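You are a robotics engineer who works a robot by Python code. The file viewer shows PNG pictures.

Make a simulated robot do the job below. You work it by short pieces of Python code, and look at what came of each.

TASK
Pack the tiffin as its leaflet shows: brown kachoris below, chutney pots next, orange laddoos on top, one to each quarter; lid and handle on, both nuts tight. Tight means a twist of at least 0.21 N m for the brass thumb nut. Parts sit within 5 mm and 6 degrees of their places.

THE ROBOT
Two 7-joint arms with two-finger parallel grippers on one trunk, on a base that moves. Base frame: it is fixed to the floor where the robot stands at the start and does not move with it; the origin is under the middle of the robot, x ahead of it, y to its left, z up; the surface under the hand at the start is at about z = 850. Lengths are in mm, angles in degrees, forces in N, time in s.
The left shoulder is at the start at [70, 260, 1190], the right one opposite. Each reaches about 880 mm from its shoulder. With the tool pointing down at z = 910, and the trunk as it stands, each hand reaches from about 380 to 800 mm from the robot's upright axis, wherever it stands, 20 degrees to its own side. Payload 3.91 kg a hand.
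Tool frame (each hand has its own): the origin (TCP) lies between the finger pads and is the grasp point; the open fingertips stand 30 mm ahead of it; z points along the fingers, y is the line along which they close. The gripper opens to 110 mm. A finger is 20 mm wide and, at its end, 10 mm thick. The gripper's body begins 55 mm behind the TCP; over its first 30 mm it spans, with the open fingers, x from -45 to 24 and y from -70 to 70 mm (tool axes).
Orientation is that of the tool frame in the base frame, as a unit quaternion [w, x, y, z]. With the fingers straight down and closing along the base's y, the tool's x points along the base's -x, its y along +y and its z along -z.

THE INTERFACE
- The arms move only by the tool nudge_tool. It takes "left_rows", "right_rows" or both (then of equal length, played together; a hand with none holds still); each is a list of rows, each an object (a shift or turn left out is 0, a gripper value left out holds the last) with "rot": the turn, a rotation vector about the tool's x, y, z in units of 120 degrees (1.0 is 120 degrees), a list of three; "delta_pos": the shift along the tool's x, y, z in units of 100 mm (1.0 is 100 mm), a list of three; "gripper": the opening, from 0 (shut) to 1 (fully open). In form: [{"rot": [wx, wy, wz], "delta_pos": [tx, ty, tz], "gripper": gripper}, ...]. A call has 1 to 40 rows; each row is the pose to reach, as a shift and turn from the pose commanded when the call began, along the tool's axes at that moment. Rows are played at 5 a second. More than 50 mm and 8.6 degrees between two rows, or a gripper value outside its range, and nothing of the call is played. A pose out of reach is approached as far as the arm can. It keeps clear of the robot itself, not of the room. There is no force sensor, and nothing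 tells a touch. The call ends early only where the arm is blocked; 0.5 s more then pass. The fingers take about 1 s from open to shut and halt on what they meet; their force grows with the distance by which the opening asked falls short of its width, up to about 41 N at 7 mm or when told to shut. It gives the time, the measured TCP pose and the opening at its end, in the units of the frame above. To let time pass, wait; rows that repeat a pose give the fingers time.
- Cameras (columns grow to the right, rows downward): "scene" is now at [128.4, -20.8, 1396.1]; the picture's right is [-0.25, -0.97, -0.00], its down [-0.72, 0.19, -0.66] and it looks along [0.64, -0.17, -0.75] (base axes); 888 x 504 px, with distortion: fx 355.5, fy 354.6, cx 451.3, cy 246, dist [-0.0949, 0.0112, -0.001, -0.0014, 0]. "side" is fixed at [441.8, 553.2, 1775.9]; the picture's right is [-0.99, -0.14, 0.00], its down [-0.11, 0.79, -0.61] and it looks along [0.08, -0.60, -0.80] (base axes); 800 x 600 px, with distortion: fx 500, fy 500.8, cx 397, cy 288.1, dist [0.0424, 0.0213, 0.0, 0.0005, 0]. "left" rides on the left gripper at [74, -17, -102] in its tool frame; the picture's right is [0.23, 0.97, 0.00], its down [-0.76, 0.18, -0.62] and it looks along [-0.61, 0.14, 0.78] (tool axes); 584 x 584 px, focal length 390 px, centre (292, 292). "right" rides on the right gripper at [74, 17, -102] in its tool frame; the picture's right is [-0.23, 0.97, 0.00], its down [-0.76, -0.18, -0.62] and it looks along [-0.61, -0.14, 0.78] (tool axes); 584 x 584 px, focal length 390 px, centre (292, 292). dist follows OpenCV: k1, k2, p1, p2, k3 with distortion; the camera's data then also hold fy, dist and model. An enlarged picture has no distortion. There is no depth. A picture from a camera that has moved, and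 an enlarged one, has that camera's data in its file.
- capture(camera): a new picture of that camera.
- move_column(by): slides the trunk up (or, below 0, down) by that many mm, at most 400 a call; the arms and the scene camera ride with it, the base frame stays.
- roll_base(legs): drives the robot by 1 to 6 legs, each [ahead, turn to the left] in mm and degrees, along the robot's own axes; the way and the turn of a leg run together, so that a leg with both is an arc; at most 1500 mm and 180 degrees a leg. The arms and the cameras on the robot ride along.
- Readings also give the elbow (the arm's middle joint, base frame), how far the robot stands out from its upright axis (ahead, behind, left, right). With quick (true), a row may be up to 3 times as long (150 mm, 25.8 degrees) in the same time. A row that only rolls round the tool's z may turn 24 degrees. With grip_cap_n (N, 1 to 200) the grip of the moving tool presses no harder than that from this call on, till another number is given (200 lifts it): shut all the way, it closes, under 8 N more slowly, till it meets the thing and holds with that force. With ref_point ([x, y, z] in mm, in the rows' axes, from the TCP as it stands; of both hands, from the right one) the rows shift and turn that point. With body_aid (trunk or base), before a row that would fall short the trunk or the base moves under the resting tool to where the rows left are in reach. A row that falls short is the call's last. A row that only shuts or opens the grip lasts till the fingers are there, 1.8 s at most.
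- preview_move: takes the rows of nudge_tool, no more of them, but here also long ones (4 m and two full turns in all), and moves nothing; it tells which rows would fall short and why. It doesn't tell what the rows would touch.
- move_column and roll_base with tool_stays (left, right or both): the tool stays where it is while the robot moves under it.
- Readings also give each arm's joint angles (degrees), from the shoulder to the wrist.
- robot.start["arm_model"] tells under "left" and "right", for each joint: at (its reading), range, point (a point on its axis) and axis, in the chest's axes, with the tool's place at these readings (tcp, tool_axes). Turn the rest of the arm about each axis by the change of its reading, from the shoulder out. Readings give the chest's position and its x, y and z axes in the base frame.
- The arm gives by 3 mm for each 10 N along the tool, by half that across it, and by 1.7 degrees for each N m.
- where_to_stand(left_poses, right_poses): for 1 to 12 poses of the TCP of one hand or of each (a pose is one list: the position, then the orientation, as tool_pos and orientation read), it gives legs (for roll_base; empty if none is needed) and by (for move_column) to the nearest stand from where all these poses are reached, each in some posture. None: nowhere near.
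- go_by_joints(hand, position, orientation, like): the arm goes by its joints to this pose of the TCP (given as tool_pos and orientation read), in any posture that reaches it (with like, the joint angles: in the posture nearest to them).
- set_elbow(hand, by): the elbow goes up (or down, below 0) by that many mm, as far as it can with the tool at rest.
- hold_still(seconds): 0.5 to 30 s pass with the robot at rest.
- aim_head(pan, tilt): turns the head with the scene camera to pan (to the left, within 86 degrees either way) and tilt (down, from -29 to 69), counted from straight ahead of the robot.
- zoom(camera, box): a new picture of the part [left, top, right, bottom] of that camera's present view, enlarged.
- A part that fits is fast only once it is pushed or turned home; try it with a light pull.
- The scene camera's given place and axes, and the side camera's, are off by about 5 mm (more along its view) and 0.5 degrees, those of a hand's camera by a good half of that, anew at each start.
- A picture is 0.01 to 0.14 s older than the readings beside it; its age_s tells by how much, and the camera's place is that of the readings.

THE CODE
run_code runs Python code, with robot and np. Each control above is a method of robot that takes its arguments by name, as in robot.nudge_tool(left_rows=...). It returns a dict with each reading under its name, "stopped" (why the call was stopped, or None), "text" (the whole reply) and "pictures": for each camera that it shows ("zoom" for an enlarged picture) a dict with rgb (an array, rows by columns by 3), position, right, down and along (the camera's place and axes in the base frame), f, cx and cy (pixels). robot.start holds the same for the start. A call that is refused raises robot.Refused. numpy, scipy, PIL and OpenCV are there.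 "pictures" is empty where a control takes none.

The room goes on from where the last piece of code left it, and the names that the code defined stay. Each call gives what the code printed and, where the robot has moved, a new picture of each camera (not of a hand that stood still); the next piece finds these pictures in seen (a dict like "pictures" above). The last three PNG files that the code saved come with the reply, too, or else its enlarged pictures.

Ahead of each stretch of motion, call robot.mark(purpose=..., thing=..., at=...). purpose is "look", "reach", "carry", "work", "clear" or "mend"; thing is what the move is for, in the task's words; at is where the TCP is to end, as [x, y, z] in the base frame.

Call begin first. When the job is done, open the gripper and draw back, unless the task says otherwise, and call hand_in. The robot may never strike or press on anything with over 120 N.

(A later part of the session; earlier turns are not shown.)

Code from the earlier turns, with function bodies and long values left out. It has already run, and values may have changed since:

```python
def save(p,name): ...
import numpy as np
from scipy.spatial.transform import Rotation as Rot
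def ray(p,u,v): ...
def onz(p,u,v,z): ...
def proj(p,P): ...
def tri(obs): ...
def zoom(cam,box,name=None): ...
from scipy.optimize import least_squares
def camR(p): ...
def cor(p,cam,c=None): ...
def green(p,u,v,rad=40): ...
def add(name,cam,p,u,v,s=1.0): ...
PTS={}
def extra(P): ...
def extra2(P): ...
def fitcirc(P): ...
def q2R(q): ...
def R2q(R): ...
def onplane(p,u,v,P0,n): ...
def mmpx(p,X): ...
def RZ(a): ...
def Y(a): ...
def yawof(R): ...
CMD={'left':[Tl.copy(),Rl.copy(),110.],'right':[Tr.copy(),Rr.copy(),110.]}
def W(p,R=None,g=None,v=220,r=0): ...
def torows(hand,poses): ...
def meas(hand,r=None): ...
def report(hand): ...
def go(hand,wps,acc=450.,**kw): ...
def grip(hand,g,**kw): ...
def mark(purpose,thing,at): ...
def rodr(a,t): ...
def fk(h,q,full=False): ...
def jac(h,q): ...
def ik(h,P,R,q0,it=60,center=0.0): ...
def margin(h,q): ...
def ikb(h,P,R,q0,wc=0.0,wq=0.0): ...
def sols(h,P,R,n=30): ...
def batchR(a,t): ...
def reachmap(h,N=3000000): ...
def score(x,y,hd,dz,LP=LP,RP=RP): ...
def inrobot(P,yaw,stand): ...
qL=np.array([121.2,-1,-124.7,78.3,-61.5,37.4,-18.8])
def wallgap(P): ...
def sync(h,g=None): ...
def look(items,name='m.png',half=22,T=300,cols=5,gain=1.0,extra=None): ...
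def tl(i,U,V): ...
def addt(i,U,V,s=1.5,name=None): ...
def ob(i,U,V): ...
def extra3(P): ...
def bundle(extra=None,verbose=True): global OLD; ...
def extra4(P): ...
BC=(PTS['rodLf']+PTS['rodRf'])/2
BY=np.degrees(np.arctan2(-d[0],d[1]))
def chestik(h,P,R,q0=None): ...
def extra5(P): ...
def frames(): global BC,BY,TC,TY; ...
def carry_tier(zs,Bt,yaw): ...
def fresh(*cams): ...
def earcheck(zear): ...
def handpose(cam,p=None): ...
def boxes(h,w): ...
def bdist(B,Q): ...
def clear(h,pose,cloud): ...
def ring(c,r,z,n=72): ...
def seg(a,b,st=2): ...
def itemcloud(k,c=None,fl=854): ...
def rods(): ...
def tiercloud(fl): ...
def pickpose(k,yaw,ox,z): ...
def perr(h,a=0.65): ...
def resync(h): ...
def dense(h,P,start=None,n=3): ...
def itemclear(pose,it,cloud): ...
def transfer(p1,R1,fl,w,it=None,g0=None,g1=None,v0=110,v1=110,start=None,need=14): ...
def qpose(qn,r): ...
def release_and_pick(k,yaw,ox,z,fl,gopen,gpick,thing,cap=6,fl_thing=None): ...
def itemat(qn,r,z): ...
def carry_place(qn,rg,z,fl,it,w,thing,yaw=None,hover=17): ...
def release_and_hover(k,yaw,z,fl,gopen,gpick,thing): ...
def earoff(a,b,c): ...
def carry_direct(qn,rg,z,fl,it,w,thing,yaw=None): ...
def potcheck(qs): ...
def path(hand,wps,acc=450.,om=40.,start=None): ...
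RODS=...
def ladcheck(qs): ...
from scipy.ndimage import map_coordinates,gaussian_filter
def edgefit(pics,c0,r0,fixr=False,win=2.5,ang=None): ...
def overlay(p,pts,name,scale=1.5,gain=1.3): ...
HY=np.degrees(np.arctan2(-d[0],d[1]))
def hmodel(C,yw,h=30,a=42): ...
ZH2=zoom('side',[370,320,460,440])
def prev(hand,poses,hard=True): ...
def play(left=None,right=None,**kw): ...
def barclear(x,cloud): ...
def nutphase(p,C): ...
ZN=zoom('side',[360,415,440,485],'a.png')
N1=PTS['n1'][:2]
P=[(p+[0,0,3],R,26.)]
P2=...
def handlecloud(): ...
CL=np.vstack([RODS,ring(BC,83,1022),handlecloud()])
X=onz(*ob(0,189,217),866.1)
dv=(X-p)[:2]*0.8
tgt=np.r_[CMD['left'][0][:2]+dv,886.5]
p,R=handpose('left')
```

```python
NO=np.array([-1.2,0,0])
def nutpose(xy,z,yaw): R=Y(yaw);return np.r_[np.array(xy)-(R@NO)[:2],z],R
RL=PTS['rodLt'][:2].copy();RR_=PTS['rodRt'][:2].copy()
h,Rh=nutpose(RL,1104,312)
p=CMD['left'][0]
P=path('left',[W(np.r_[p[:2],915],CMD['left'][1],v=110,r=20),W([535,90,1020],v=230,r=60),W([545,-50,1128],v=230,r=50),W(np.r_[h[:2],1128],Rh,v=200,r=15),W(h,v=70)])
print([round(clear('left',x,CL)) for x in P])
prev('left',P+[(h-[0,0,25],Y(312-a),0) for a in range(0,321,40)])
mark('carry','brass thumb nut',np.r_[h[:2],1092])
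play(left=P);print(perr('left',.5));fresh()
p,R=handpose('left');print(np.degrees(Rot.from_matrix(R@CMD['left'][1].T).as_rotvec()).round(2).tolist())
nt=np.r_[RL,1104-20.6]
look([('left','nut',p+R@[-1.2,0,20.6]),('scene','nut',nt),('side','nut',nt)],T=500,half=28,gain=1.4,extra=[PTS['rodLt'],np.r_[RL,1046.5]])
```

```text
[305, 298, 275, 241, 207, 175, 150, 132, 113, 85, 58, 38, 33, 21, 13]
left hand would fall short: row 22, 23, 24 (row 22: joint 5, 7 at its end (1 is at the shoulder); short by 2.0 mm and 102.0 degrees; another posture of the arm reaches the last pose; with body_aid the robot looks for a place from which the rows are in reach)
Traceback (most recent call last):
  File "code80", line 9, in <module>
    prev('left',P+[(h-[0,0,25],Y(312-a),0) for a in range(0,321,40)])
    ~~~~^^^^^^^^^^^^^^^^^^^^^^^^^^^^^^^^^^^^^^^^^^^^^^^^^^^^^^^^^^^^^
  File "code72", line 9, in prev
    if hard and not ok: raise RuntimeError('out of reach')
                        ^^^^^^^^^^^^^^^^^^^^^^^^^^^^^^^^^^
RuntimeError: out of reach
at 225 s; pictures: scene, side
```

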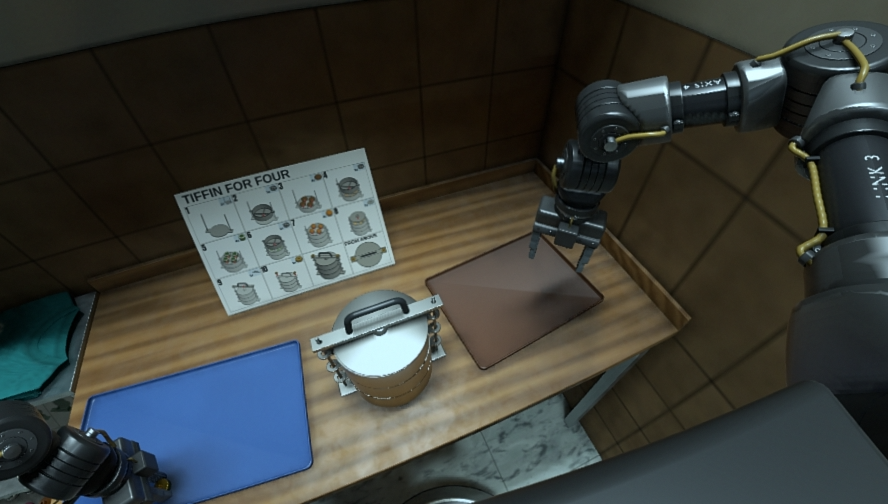

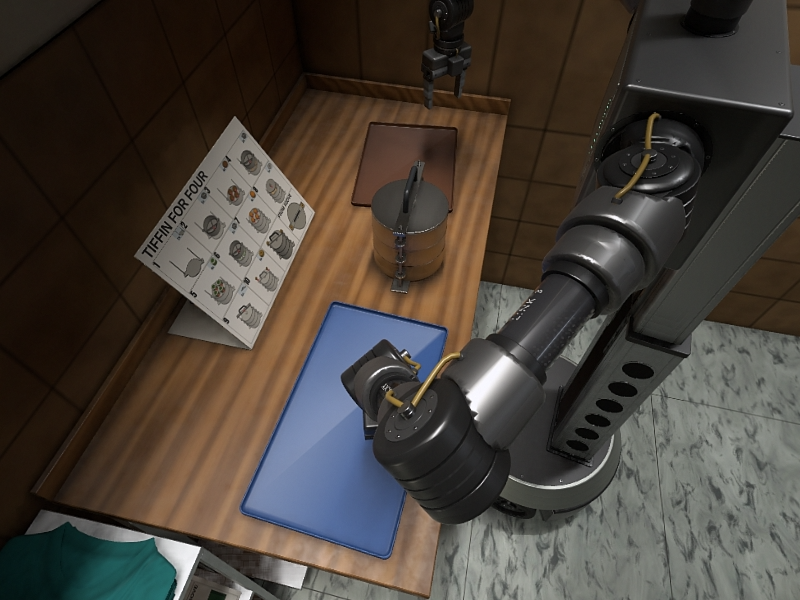

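```python
def torows(hand,poses):
    p0,Rs,_=CMD[hand];out=[];last=np.zeros(3)
    for p,R,g in poses:
        v=Rot.from_matrix(Rs.T@R).as_rotvec();n=np.linalg.norm(v)
        if n>1e-6:
            v2=v/n*(n-2*np.pi)
            if np.linalg.norm(v2-last)<np.linalg.norm(v-last): v=v2
        last=v
        out.append(dict(delta_pos=(Rs.T@(p-p0)/100).tolist(),rot=(np.degrees(v)/120).tolist(),gripper=float(np.clip(g/110,0,1))))
    return out
prev('left',P)
mark('carry','brass thumb nut',np.r_[h[:2],1092])
play(left=P);print(perr('left',.5));fresh()
p,R=handpose('left');print(np.degrees(Rot.from_matrix(R@CMD['left'][1].T).as_rotvec()).round(2).tolist())
prev('left',[(h-[0,0,15],Y(312-a),0) for a in range(0,321,20)],hard=False)
nt=np.r_[RL,1104-20.6]
look([('left','nut',p+R@[-1.2,0,20.6]),('scene','nut',nt),('side','nut',nt)],T=500,half=28,gain=1.4,extra=[PTS['rodLt'],np.r_[RL,1046.5]])
```

```text
every row is in reach
left t 228.4 at [ 526.2 -147.1 1103.7] err [ 0.4 -0.8 -0.3] rot err [-0.06, 0.15, -0.16] yaw -48.2 w 26.0 J [ 105.2   18.  -110.3  121.4  -69.3    4.6  157.2] stop None
[0.2 0.2 0.6]
[0.03, 0.31, -0.13]
every row is in reach
at 228 s; pictures: scene, left, side, m.png
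```

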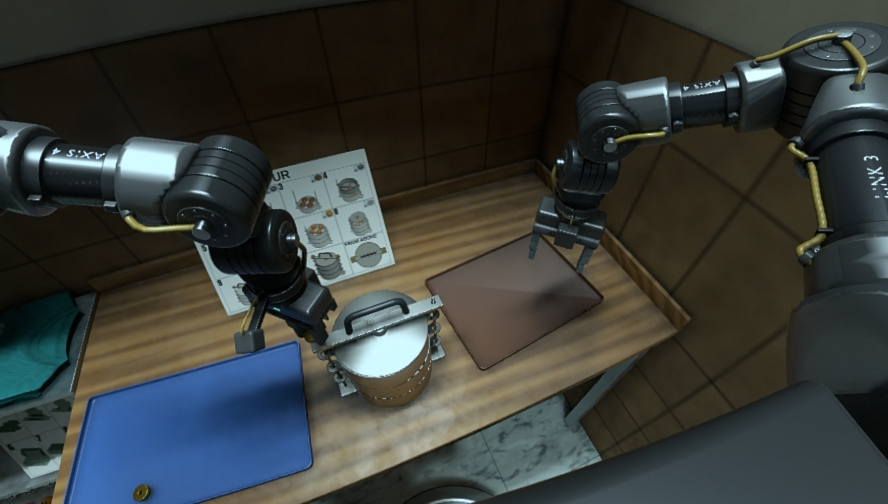

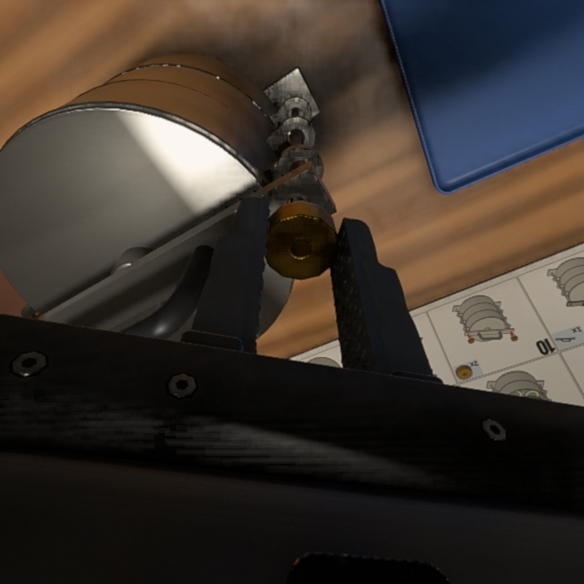

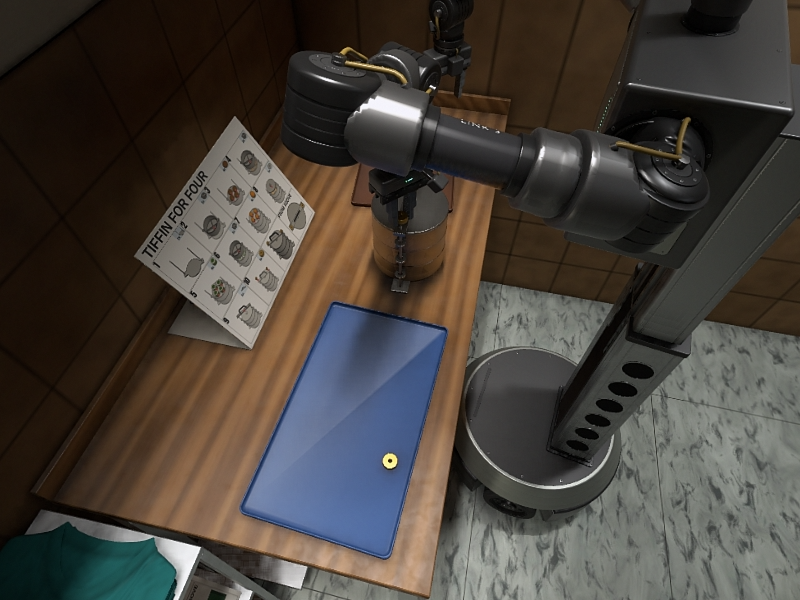

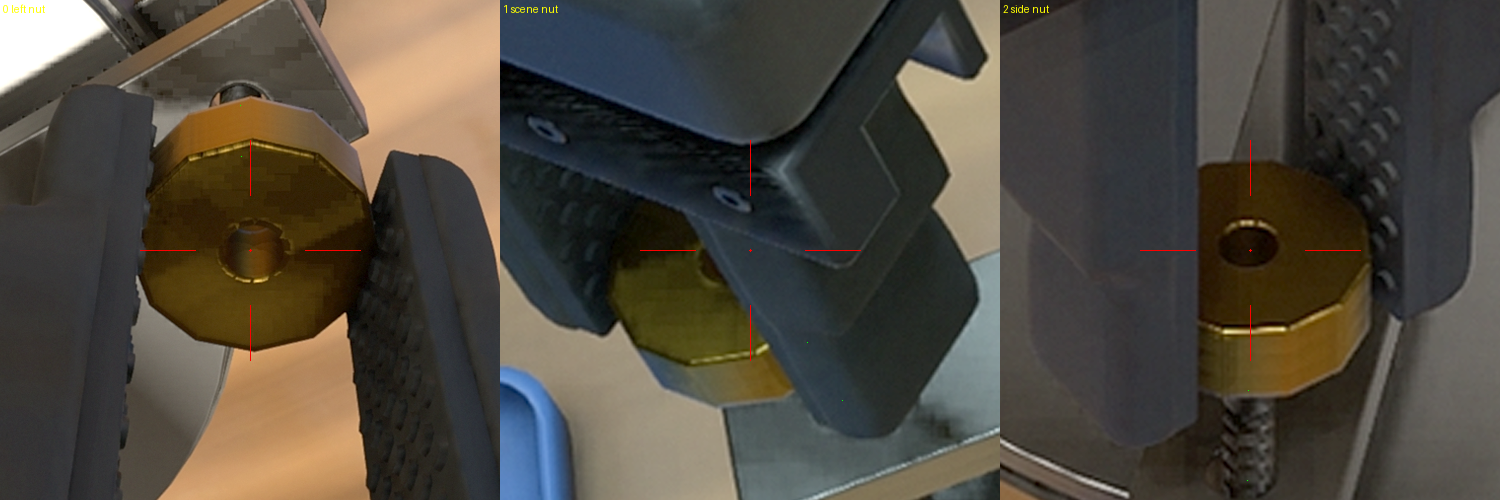

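```python
def nutfit(obs,x0,yaw,holes=()):
    def f(x):
        a=np.radians(x[3]+15+30*np.arange(12));V=np.c_[x[0]+x[4]*np.cos(a),x[1]+x[4]*np.sin(a),np.full(12,x[2])];r=[]
        for c,u,v in obs:
            U=proj(c,V)-[u,v];r+=list(U[np.linalg.norm(U,axis=1).argmin()])
        for c,u,v in holes: r+=list(2*(proj(c,x[:3])[0]-[u,v]))
        return np.r_[r,(x[4]-13.6)*10,(x[2]-x0[2])*.5]
    s=least_squares(f,np.r_[x0,yaw,13.6]);return s.x,np.round(s.fun,0)
x,r=nutfit([ob(1,611,286),ob(1,633,338),ob(1,691,364),ob(1,752,357),ob(2,1222,331),ob(2,1287,329),ob(2,1342,303),ob(2,1369,259)],nt,312,[ob(2,1248,242)]);print(x,x[:3]-nt,r)
```

```text
[ 526.6 -146.5 1085.3  309.8   14. ] [-0.   0.8  1.9] [-2.  3.  1. -1. -3. -4.  4. -5. -1. -1. -0. -1. -1.  1.  2.  4.  3.  1.
  4.  1.]
at 228 s; pictures: none, as the robot has not moved
```

```python
AXL=RL+[0,-0.6]
h,Rh=nutpose(AXL,1088.5,312)
mark('carry','brass thumb nut',h)
go('left',[W(np.r_[h[:2],1099],v=25,r=2),W(h,v=15)])
def nutlook(xy,z,cams=('scene','side')):
    fresh();p,R=handpose('left');print('hand',p,p-CMD['left'][0],'rot',np.degrees(Rot.from_matrix(R@CMD['left'][1].T).as_rotvec()).round(2).tolist())
    nt=np.r_[xy,z]
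    look([('left','nut',p+R@[-1.2,0,20.6])]+[(c,'nut',nt) for c in cams],T=500,half=28,gain=1.4,extra=[np.r_[xy,1061.1],np.r_[xy,1046.5]])
nutlook(RL,1072)
```

```text
left t 229.7 at [ 525.5 -146.9 1088.5] err [-0.3  0.   0. ] rot err [0.09, 0.21, -0.16] yaw -48.2 w 26.0 J [ 103.7   17.3 -112.1  120.6  -68.     2.6  156.7] stop None
hand [ 527.  -147.2 1090.1] [ 1.2 -0.2  1.6] rot [-0.01, 0.19, -0.22]
at 230 s; pictures: scene, left, side, m.png
```

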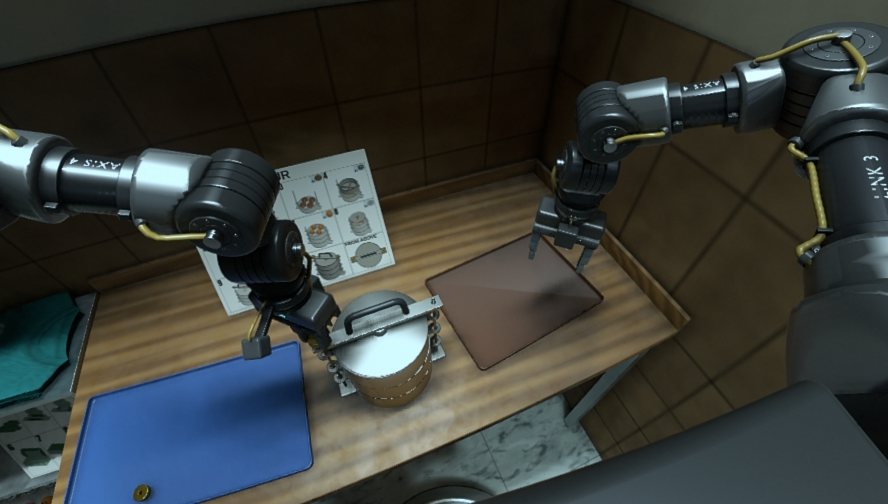

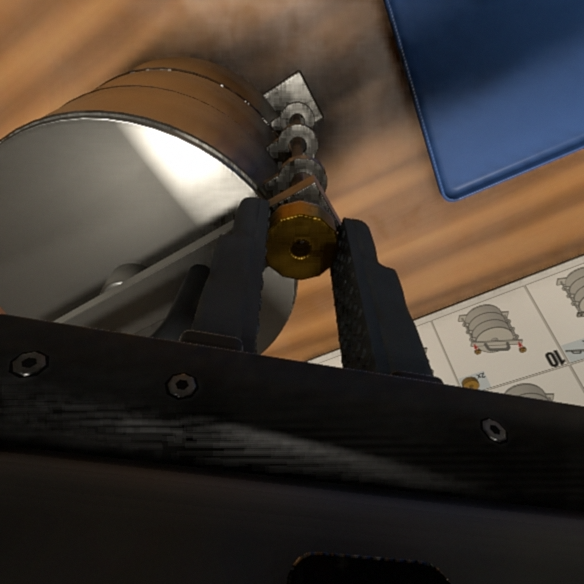

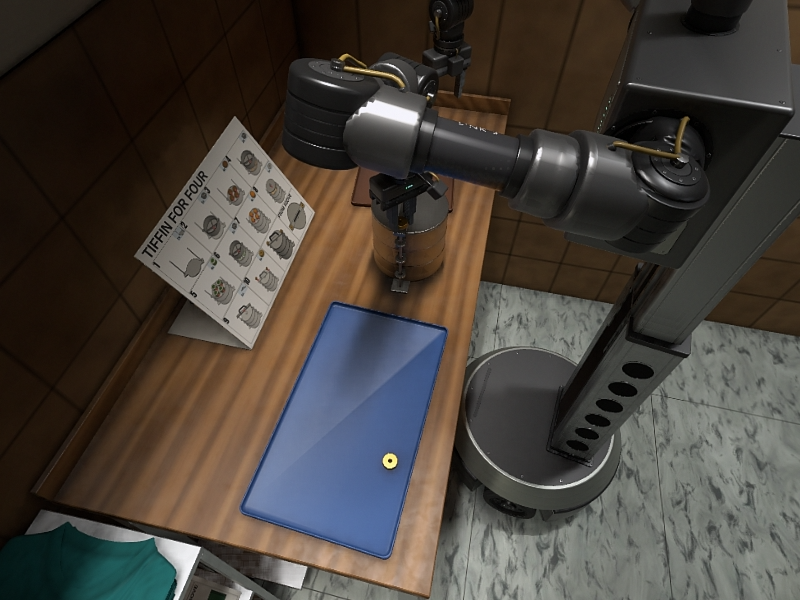

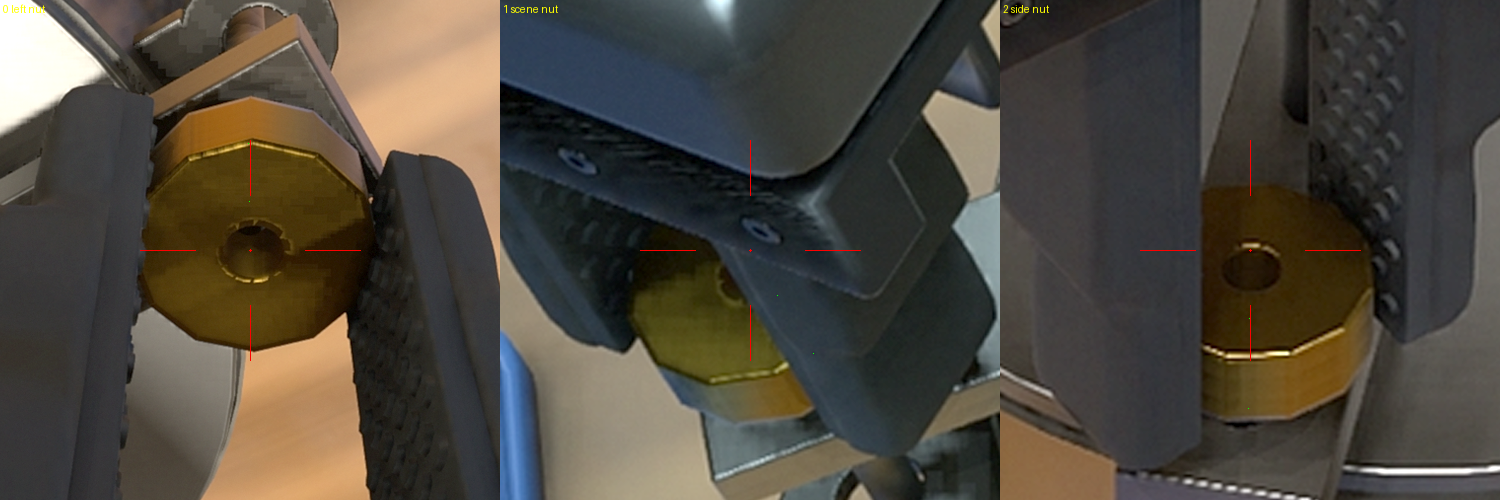

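```python
h,Rh=nutpose(AXL,1083.5,312)
go('left',[W(h,v=12)])
nutlook(RL,1069.3)
```

```text
left t 230.5 at [ 525.9 -147.1 1084.1] err [ 0.1 -0.2  0.6] rot err [-0.12, 0.3, -0.16] yaw -48.2 w 26.0 J [ 103.2   17.4 -112.3  120.3  -67.8    2.   156.3] stop None
hand [ 526.6 -147.3 1084.1] [ 0.8 -0.3  0.6] rot [-0.11, 0.21, -0.22]
at 230 s; pictures: scene, left, side, m.png
```

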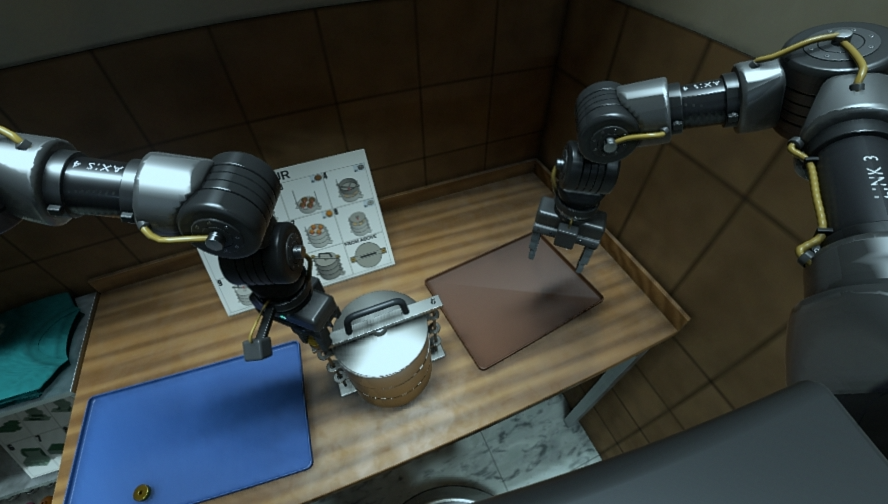

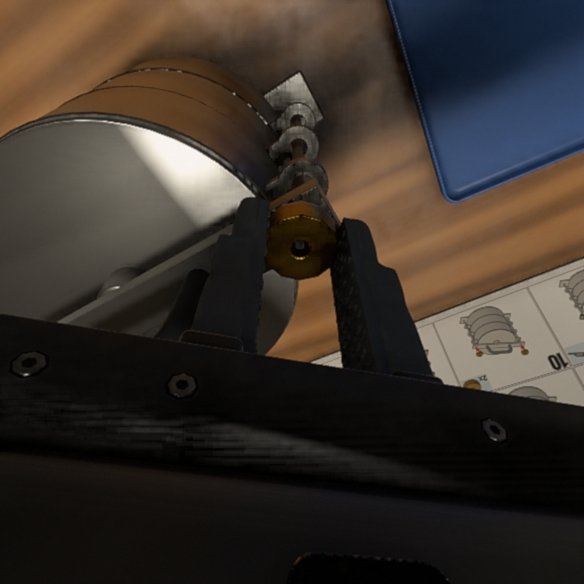

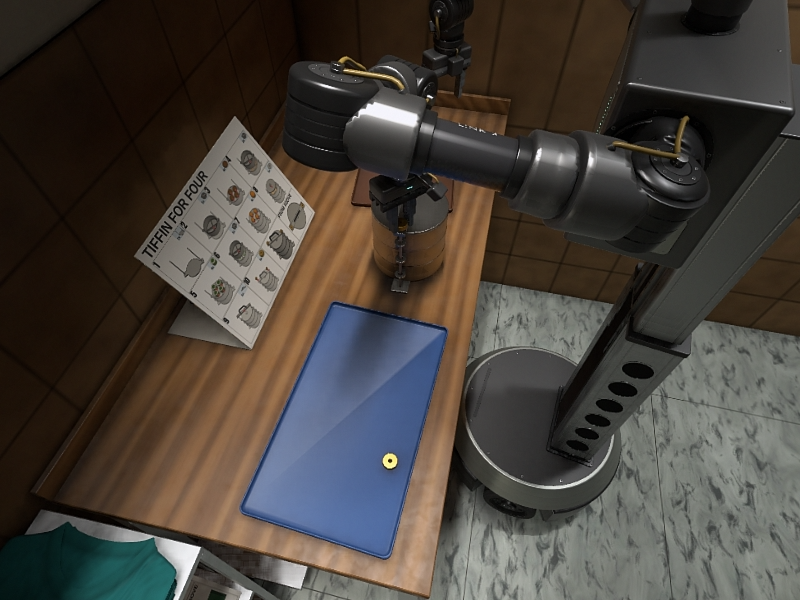

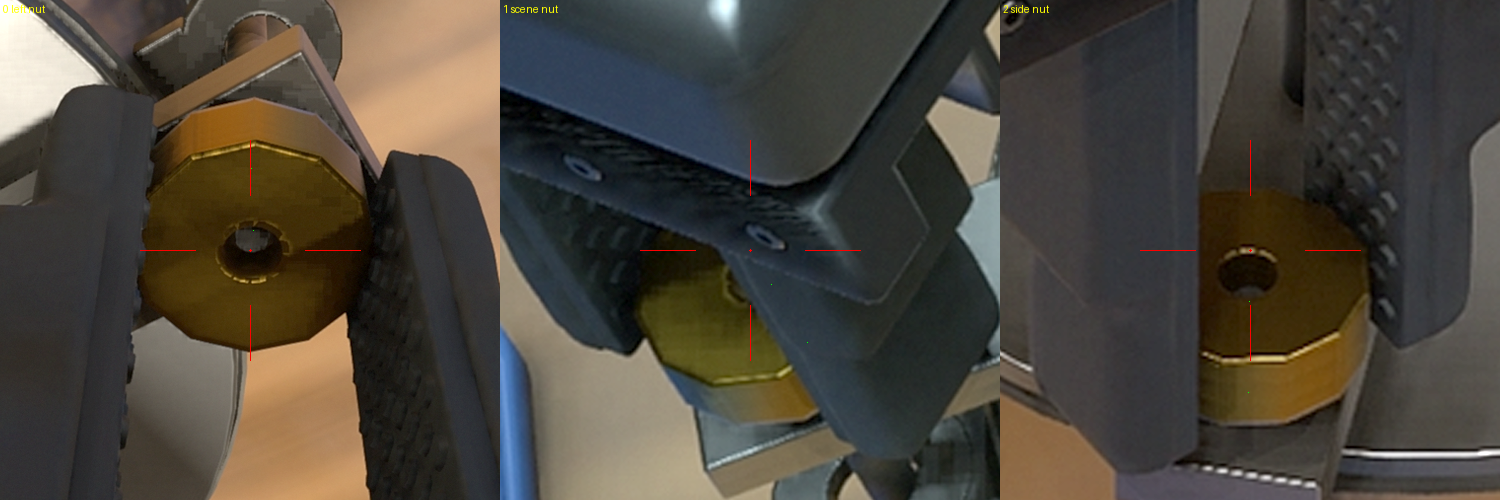

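```python
def turnrows(xy,z0,z1,y0,y1,g,step=22.):
    n=int(np.ceil(abs(y1-y0)/step))+1;w=np.ones(n);w[0]=w[-1]=.5
    f=np.cumsum(w)/w.sum()
    return [(*nutpose(xy,z0+(z1-z0)*t,y0+(y1-y0)*t),g) for t in f]
P=turnrows(AXL,1083.5,1081.7,312,-3,0)
prev('left',P)
mark('work','brass thumb nut',P[-1][0])
try: play(left=P)
except robot.Refused as e: print('refused',e)
nutlook(RL,1064)
```

```text
every row is in reach
left t 234.1 at [ 524.1 -147.7 1083.9] err [-1.3  0.1  2.2] rot err [-0.11, 0.12, 0.02] yaw -3.0 w 25.6 J [ 112.9   12.  -127.5  121.3  -51.2    3.8 -156.3] stop None
hand [ 526.5 -148.4 1084.3] [ 1.1 -0.7  2.6] rot [-0.29, 0.05, -0.02]
at 234 s; pictures: scene, left, side, m.png
```

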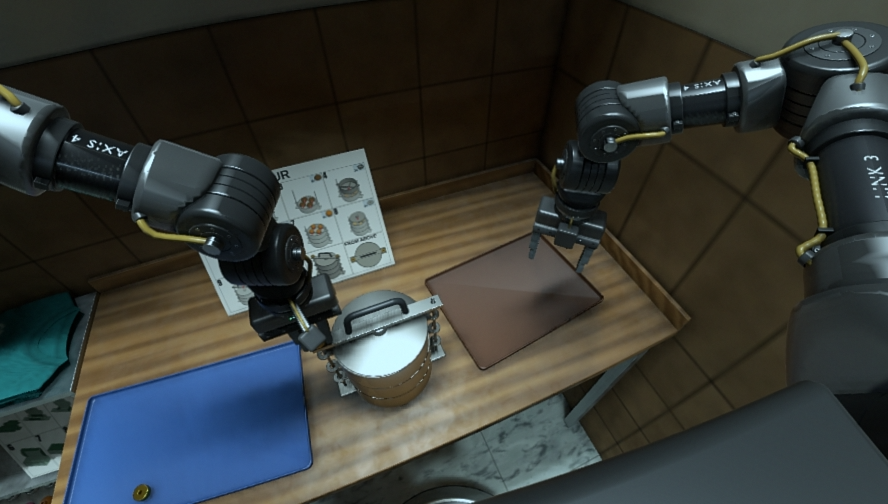

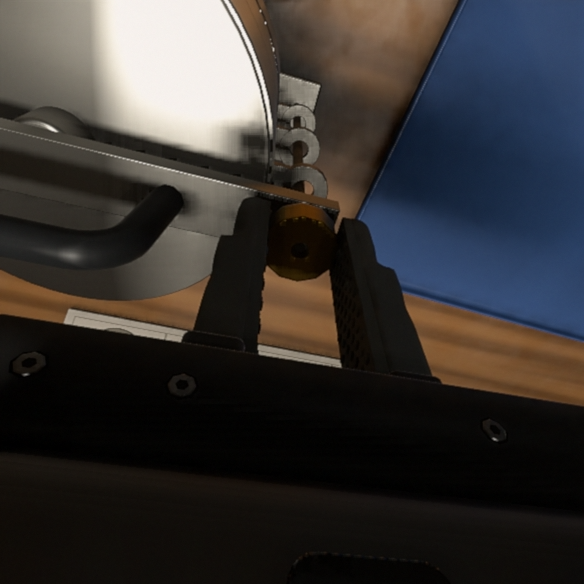

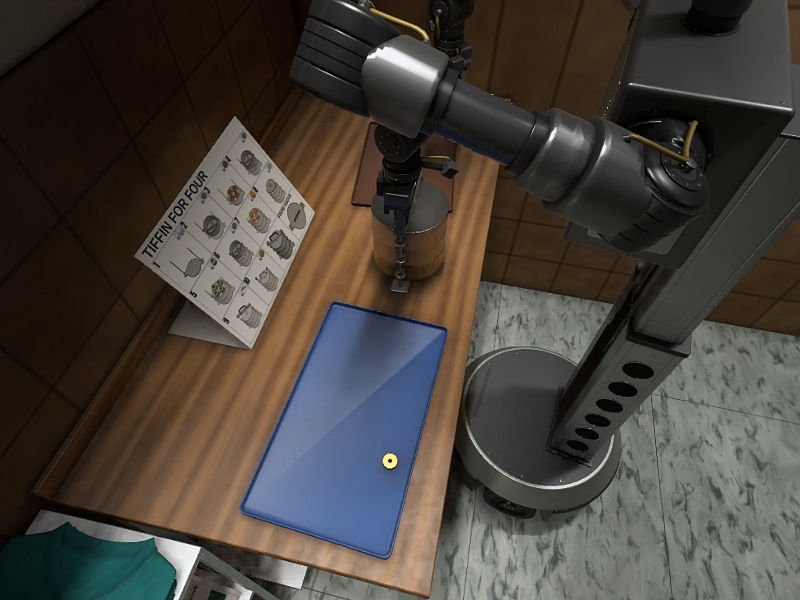

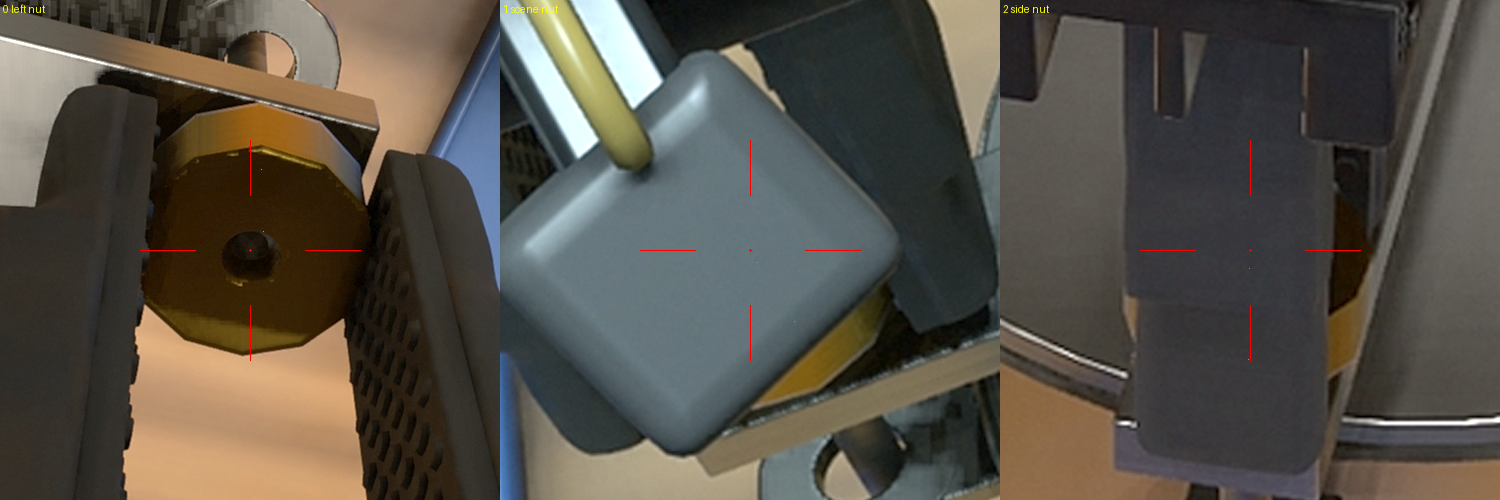

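```python
NO=np.array([0.,0,0]);AXL=RL+[-0.2,-0.4]
p,R,_=CMD['left']
P=[(p,R,36.)]+turnrows(AXL,1083.5,1083.5,-3,297,36.,step=23.5)
prev('left',P)
mark('work','brass thumb nut',P[-1][0])
play(left=P)
nutlook(RL,1065)
```

```text
every row is in reach
Traceback (most recent call last):
  File "code86", line 7, in <module>
    play(left=P)
    ~~~~^^^^^^^^
  File "code72", line 13, in play
    r=_play(left,right,**kw)
  File "code12", line 54, in play
    LAST=robot.nudge_tool(**{h+'_rows':torows(h,x[i:i+40]) for h,x in H.items()},**kw)
Refused: row 2 steps farther than a row can; nothing moved
at 234 s; pictures: scene, side
```

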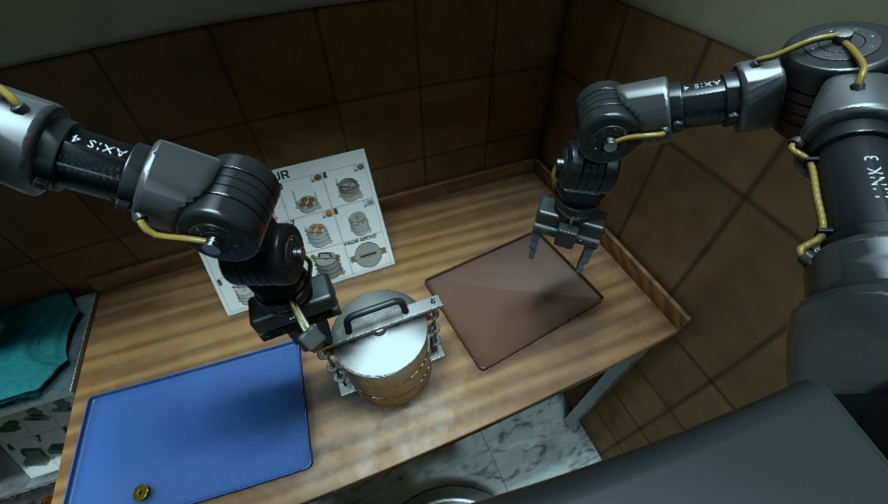

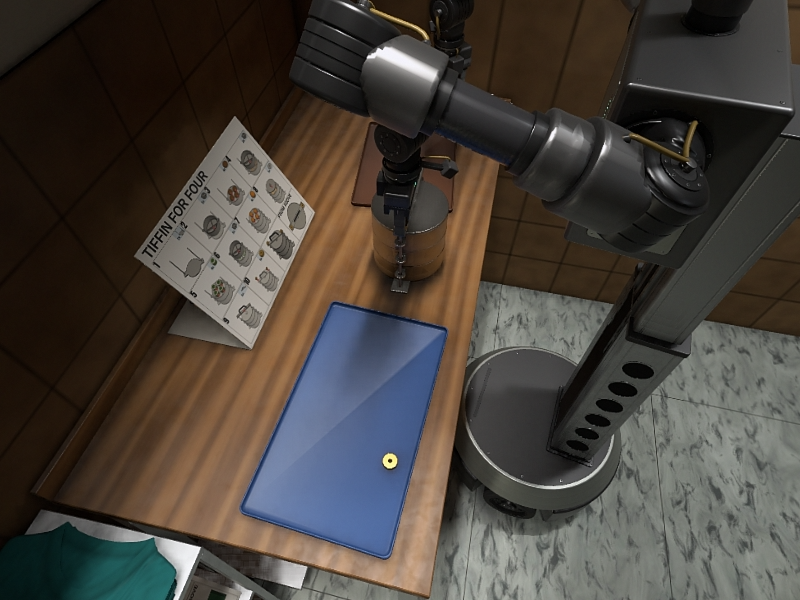

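```python
def roll(p0,p1,y0,y1,g,step=23.):
    n=int(np.ceil(abs(y1-y0)/step))+1;w=np.ones(n);w[0]=w[-1]=.5
    f=np.cumsum(w)/w.sum()
    return [(np.array(p0)+(np.array(p1)-p0)*t,Y(y0+(y1-y0)*t),g) for t in f]
p,R,_=CMD['left']
P=[(p,R,36.)]+roll(p,np.r_[AXL,1083.3],-3,297,36.)
play(left=P)
nutlook(RL,1065)
```

```text
left t 238.1 at [ 527.3 -147.1 1083.9] err [0.9 0.5 0.6] rot err [0.1, -0.06, 0.33] yaw -62.7 w 36.4 J [ 103.4   17.2 -112.9  120.3  -67.5    1.7  142. ] stop None
hand [ 527.8 -147.1 1083.3] [1.3 0.5 0. ] rot [0.01, -0.03, 0.38]
at 238 s; pictures: scene, left, side, m.png
```

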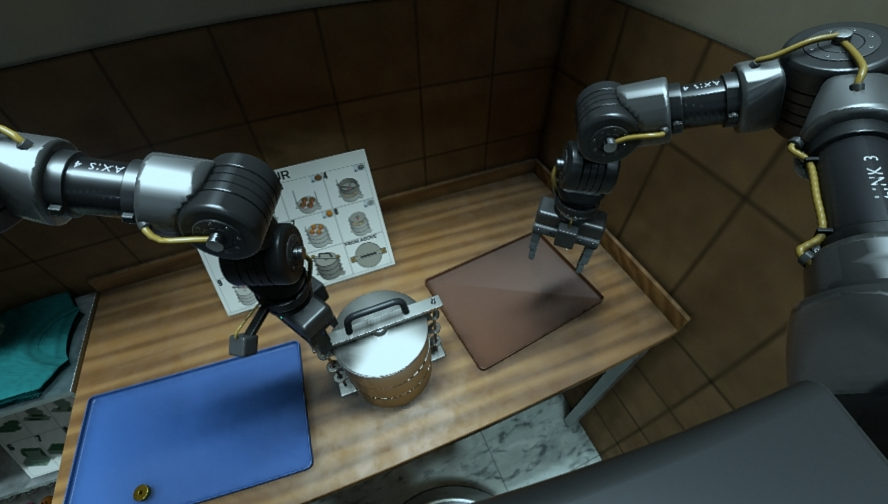

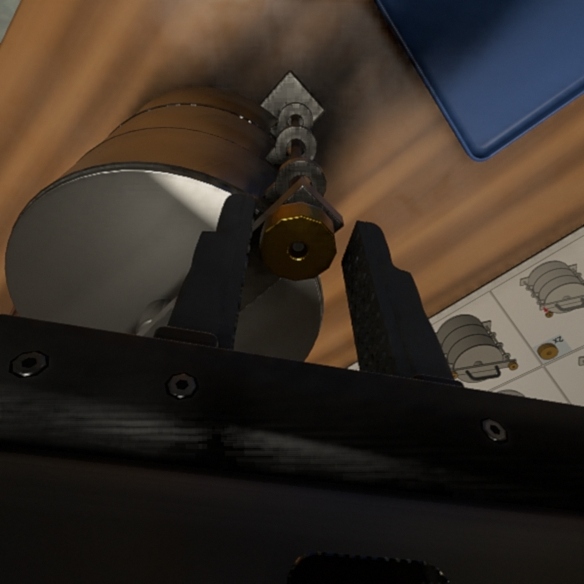

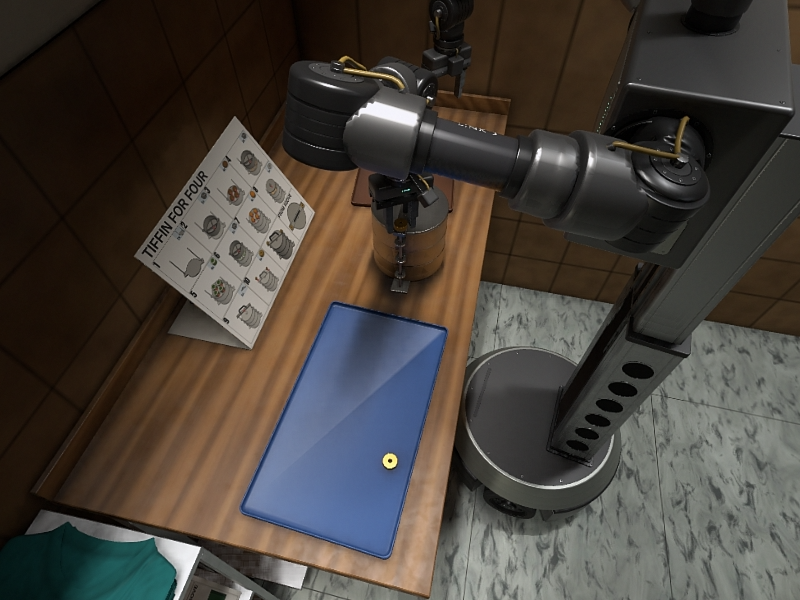

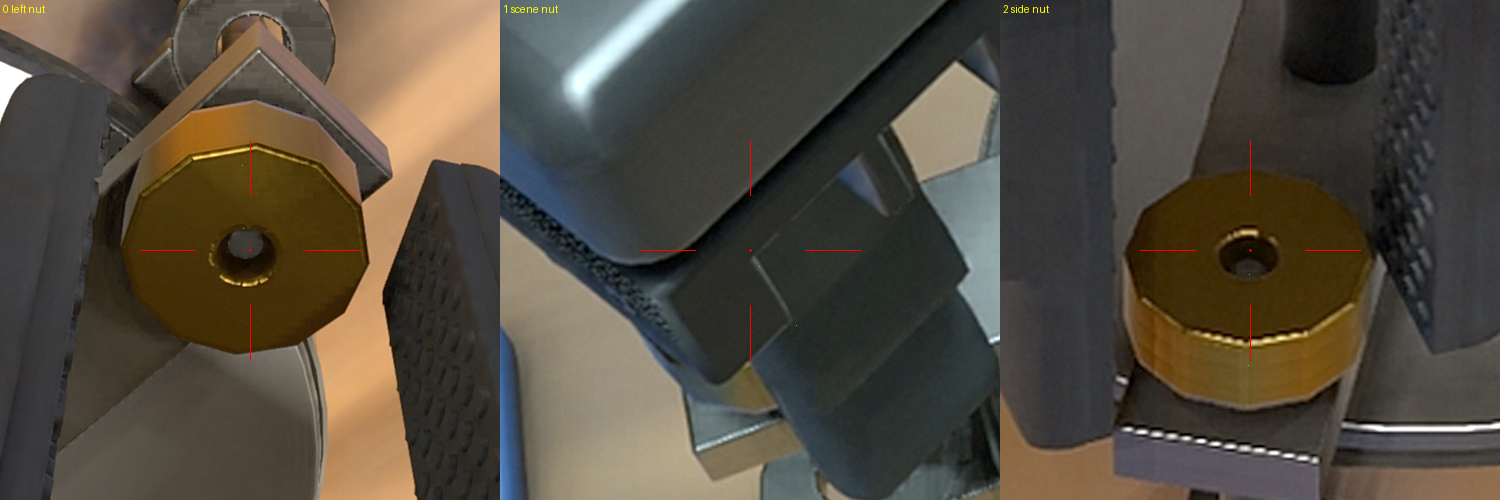

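```python
def oncyl(o3,xy,r):
    o,d=ray(*o3);w=o[:2]-xy;a=d[:2]@d[:2];b=w@d[:2];t=(-b-np.sqrt(b*b-a*(w@w-r*r)))/a;return o+d*t
print('top hole z',[ (z,onz(*ob(2,1248.5,253.5),z)[:2]-RL) for z in (1064,1064.5,1065)])
print('front top',oncyl(ob(2,1247,346),RL,13.7),'front bottom',oncyl(ob(2,1245,408),RL,13.5))
u=RZ(BY)@[0,1,0]
ZH2c=cor(ZH2,'side');e=onz(ZH2c,(437+527)/2/1.5,(816+839)/2/1.5,860.3);Lend=(e-PTS['hL'])@(RZ(HY)@[0,1,0]);print('end overhang',Lend)
print('bar top',onplane(*ob(2,1218,446),np.r_[RL,0]+u*(Lend-0.5),u),'bar bottom',onplane(*ob(2,1218,489),np.r_[RL,0]+u*(Lend-.5),u))
```

```text
top hole z [(1064, array([ 0.2, -0.4])), (1064.5, array([0.2, 0.1])), (1065, array([0.1, 0.6]))]
front top [ 525.1 -133.6 1063.8] front bottom [ 525.3 -133.8 1053.7]
end overhang 13.6179991743029
bar top [ 528.4 -134.2 1046.6] bar bottom [ 528.3 -134.2 1039.6]
at 238 s; pictures: none, as the robot has not moved
```

```python
AXL=RL+[-0.7,-0.8]
def stroke(ax,ztop,y0,y1,pitch,back=None,cap=20,gopen=36.):
    """close, turn clockwise y0->y1 following the pitch; optionally open and wind back to yaw 'back'"""
    p0=np.r_[ax,ztop+21.6];dz=pitch*(y0-y1)/360;p1=p0-[0,0,dz+0.3];P=[]
    if np.linalg.norm(CMD['left'][0]-p0)>0.3: P.append((p0,Y(y0),gopen))
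    else: p0=CMD['left'][0]
    P+=[(p0,Y(y0),0.)]+roll(p0,p1,y0,y1,0.)
    if back is not None: P+=[(p1,Y(y1),gopen)]+roll(p1,p1+[0,0,.3],y1,back,gopen)
    mark('work','brass thumb nut',P[-1][0])
    play(left=P,grip_cap_n=cap);return ztop-dz
ZL=1064.4
ZL=stroke(AXL,ZL,297,-12,1.5,back=318)
ZL=stroke(AXL,ZL,318,-12,1.5,back=318)
print(ZL);nutlook(RL,ZL)
```

```text
left t 246.1 at [ 527.3 -145.9 1084.9] err [1.4 2.1 0.2] rot err [-0.07, 0.15, 0.42] yaw -41.6 w 35.8 J [ 102.9   17.3 -112.2  120.1  -68.1    1.9  162.8] stop None
left t 254.4 at [ 525.2 -146.5 1084.4] err [-0.7  1.5  1.1] rot err [0.07, -0.15, 0.16] yaw -41.8 w 36.4 J [ 103.5   17.  -112.3  120.6  -68.     1.9  163.2] stop None
1061.7375000000002
hand [ 526.3 -146.5 1085.1] [0.4 1.5 1.8] rot [0.17, -0.11, 0.2]
at 254 s; pictures: scene, left, side, m.png
```

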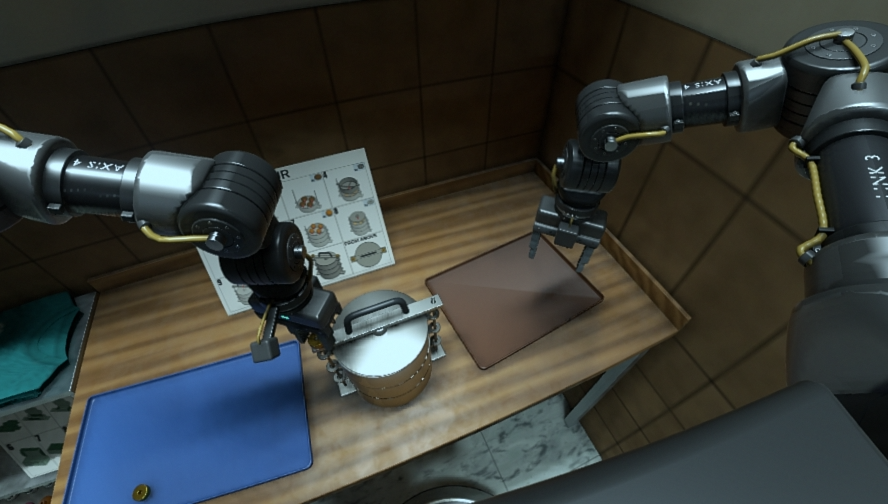

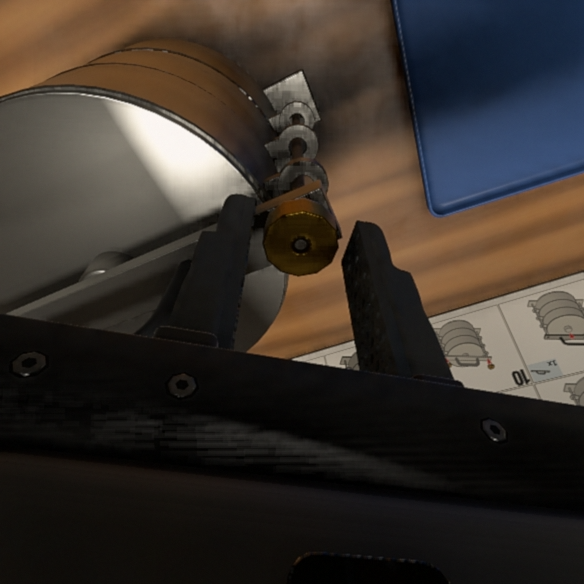

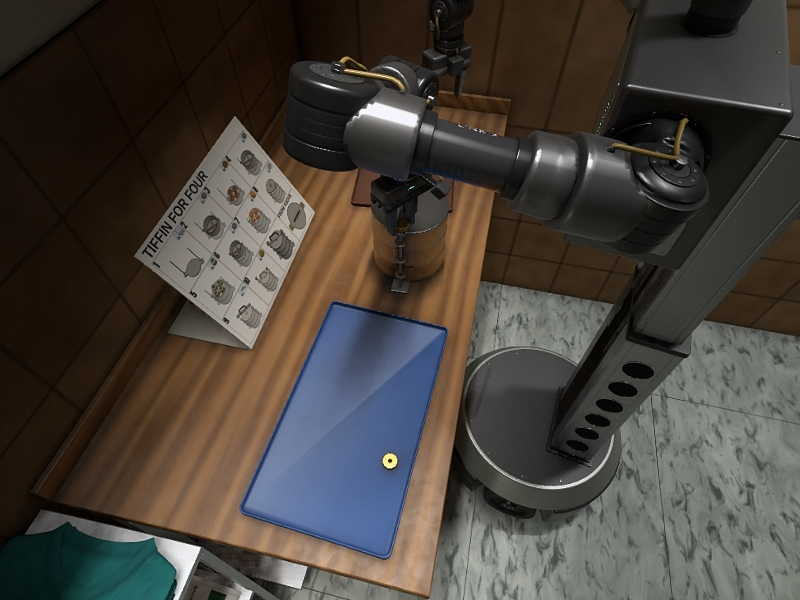

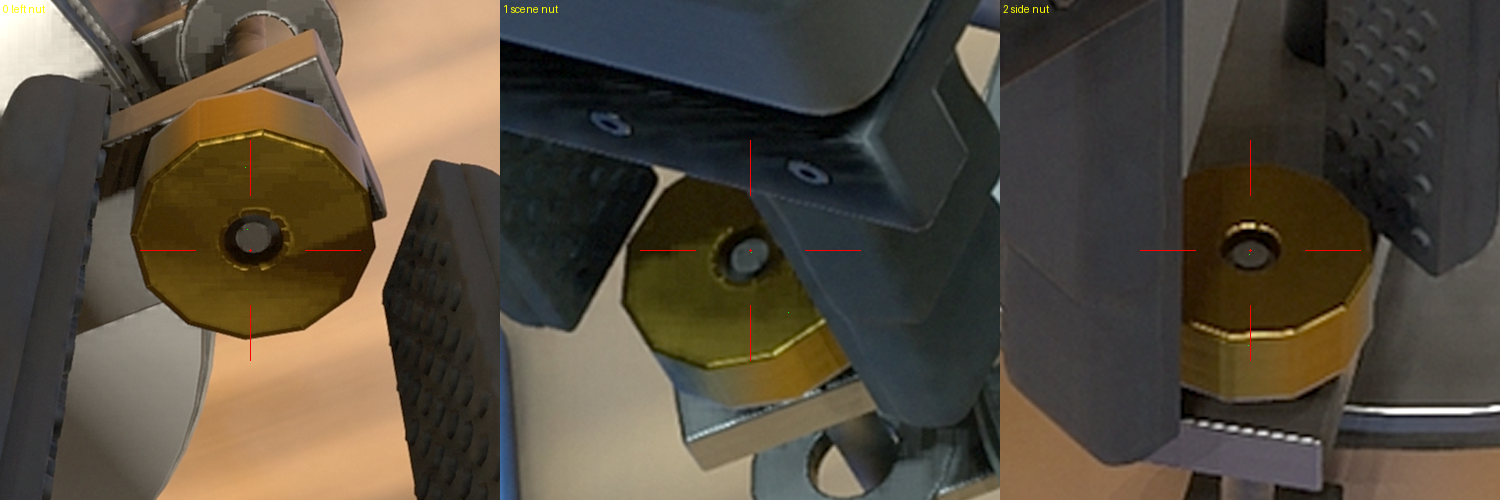

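```python
ZL=1062.2;AXL=RL+[-0.6,-1.2]
for i in range(3): ZL=stroke(AXL,ZL,318,-12,1.25,back=318)
print(ZL);nutlook(RL,ZL)
```

```text
left t 262.7 at [ 525.9 -148.  1083.5] err [-0.1  0.4  0.8] rot err [0.04, 0.11, 0.06] yaw -41.9 w 35.6 J [ 102.5   17.2 -111.8  120.2  -68.6    1.6  162.8] stop None
left t 270.8 at [ 524.8 -147.7 1081.6] err [-1.2  0.7  0.1] rot err [0.04, 0.11, 0.53] yaw -41.5 w 36.1 J [ 102.4   17.2 -111.9  120.2  -68.5    1.5  163.1] stop None
left t 279.0 at [ 526.4 -148.9 1081.1] err [ 0.4 -0.5  0.7] rot err [0.15, 0.07, 0.16] yaw -41.8 w 36.5 J [ 101.5   17.3 -111.1  119.9  -69.4    1.1  162.7] stop None
1058.7625000000003
hand [ 526.  -148.2 1081.2] [-0.1  0.3  0.8] rot [-0.02, 0.05, 0.31]
at 279 s; pictures: scene, left, side, m.png
```

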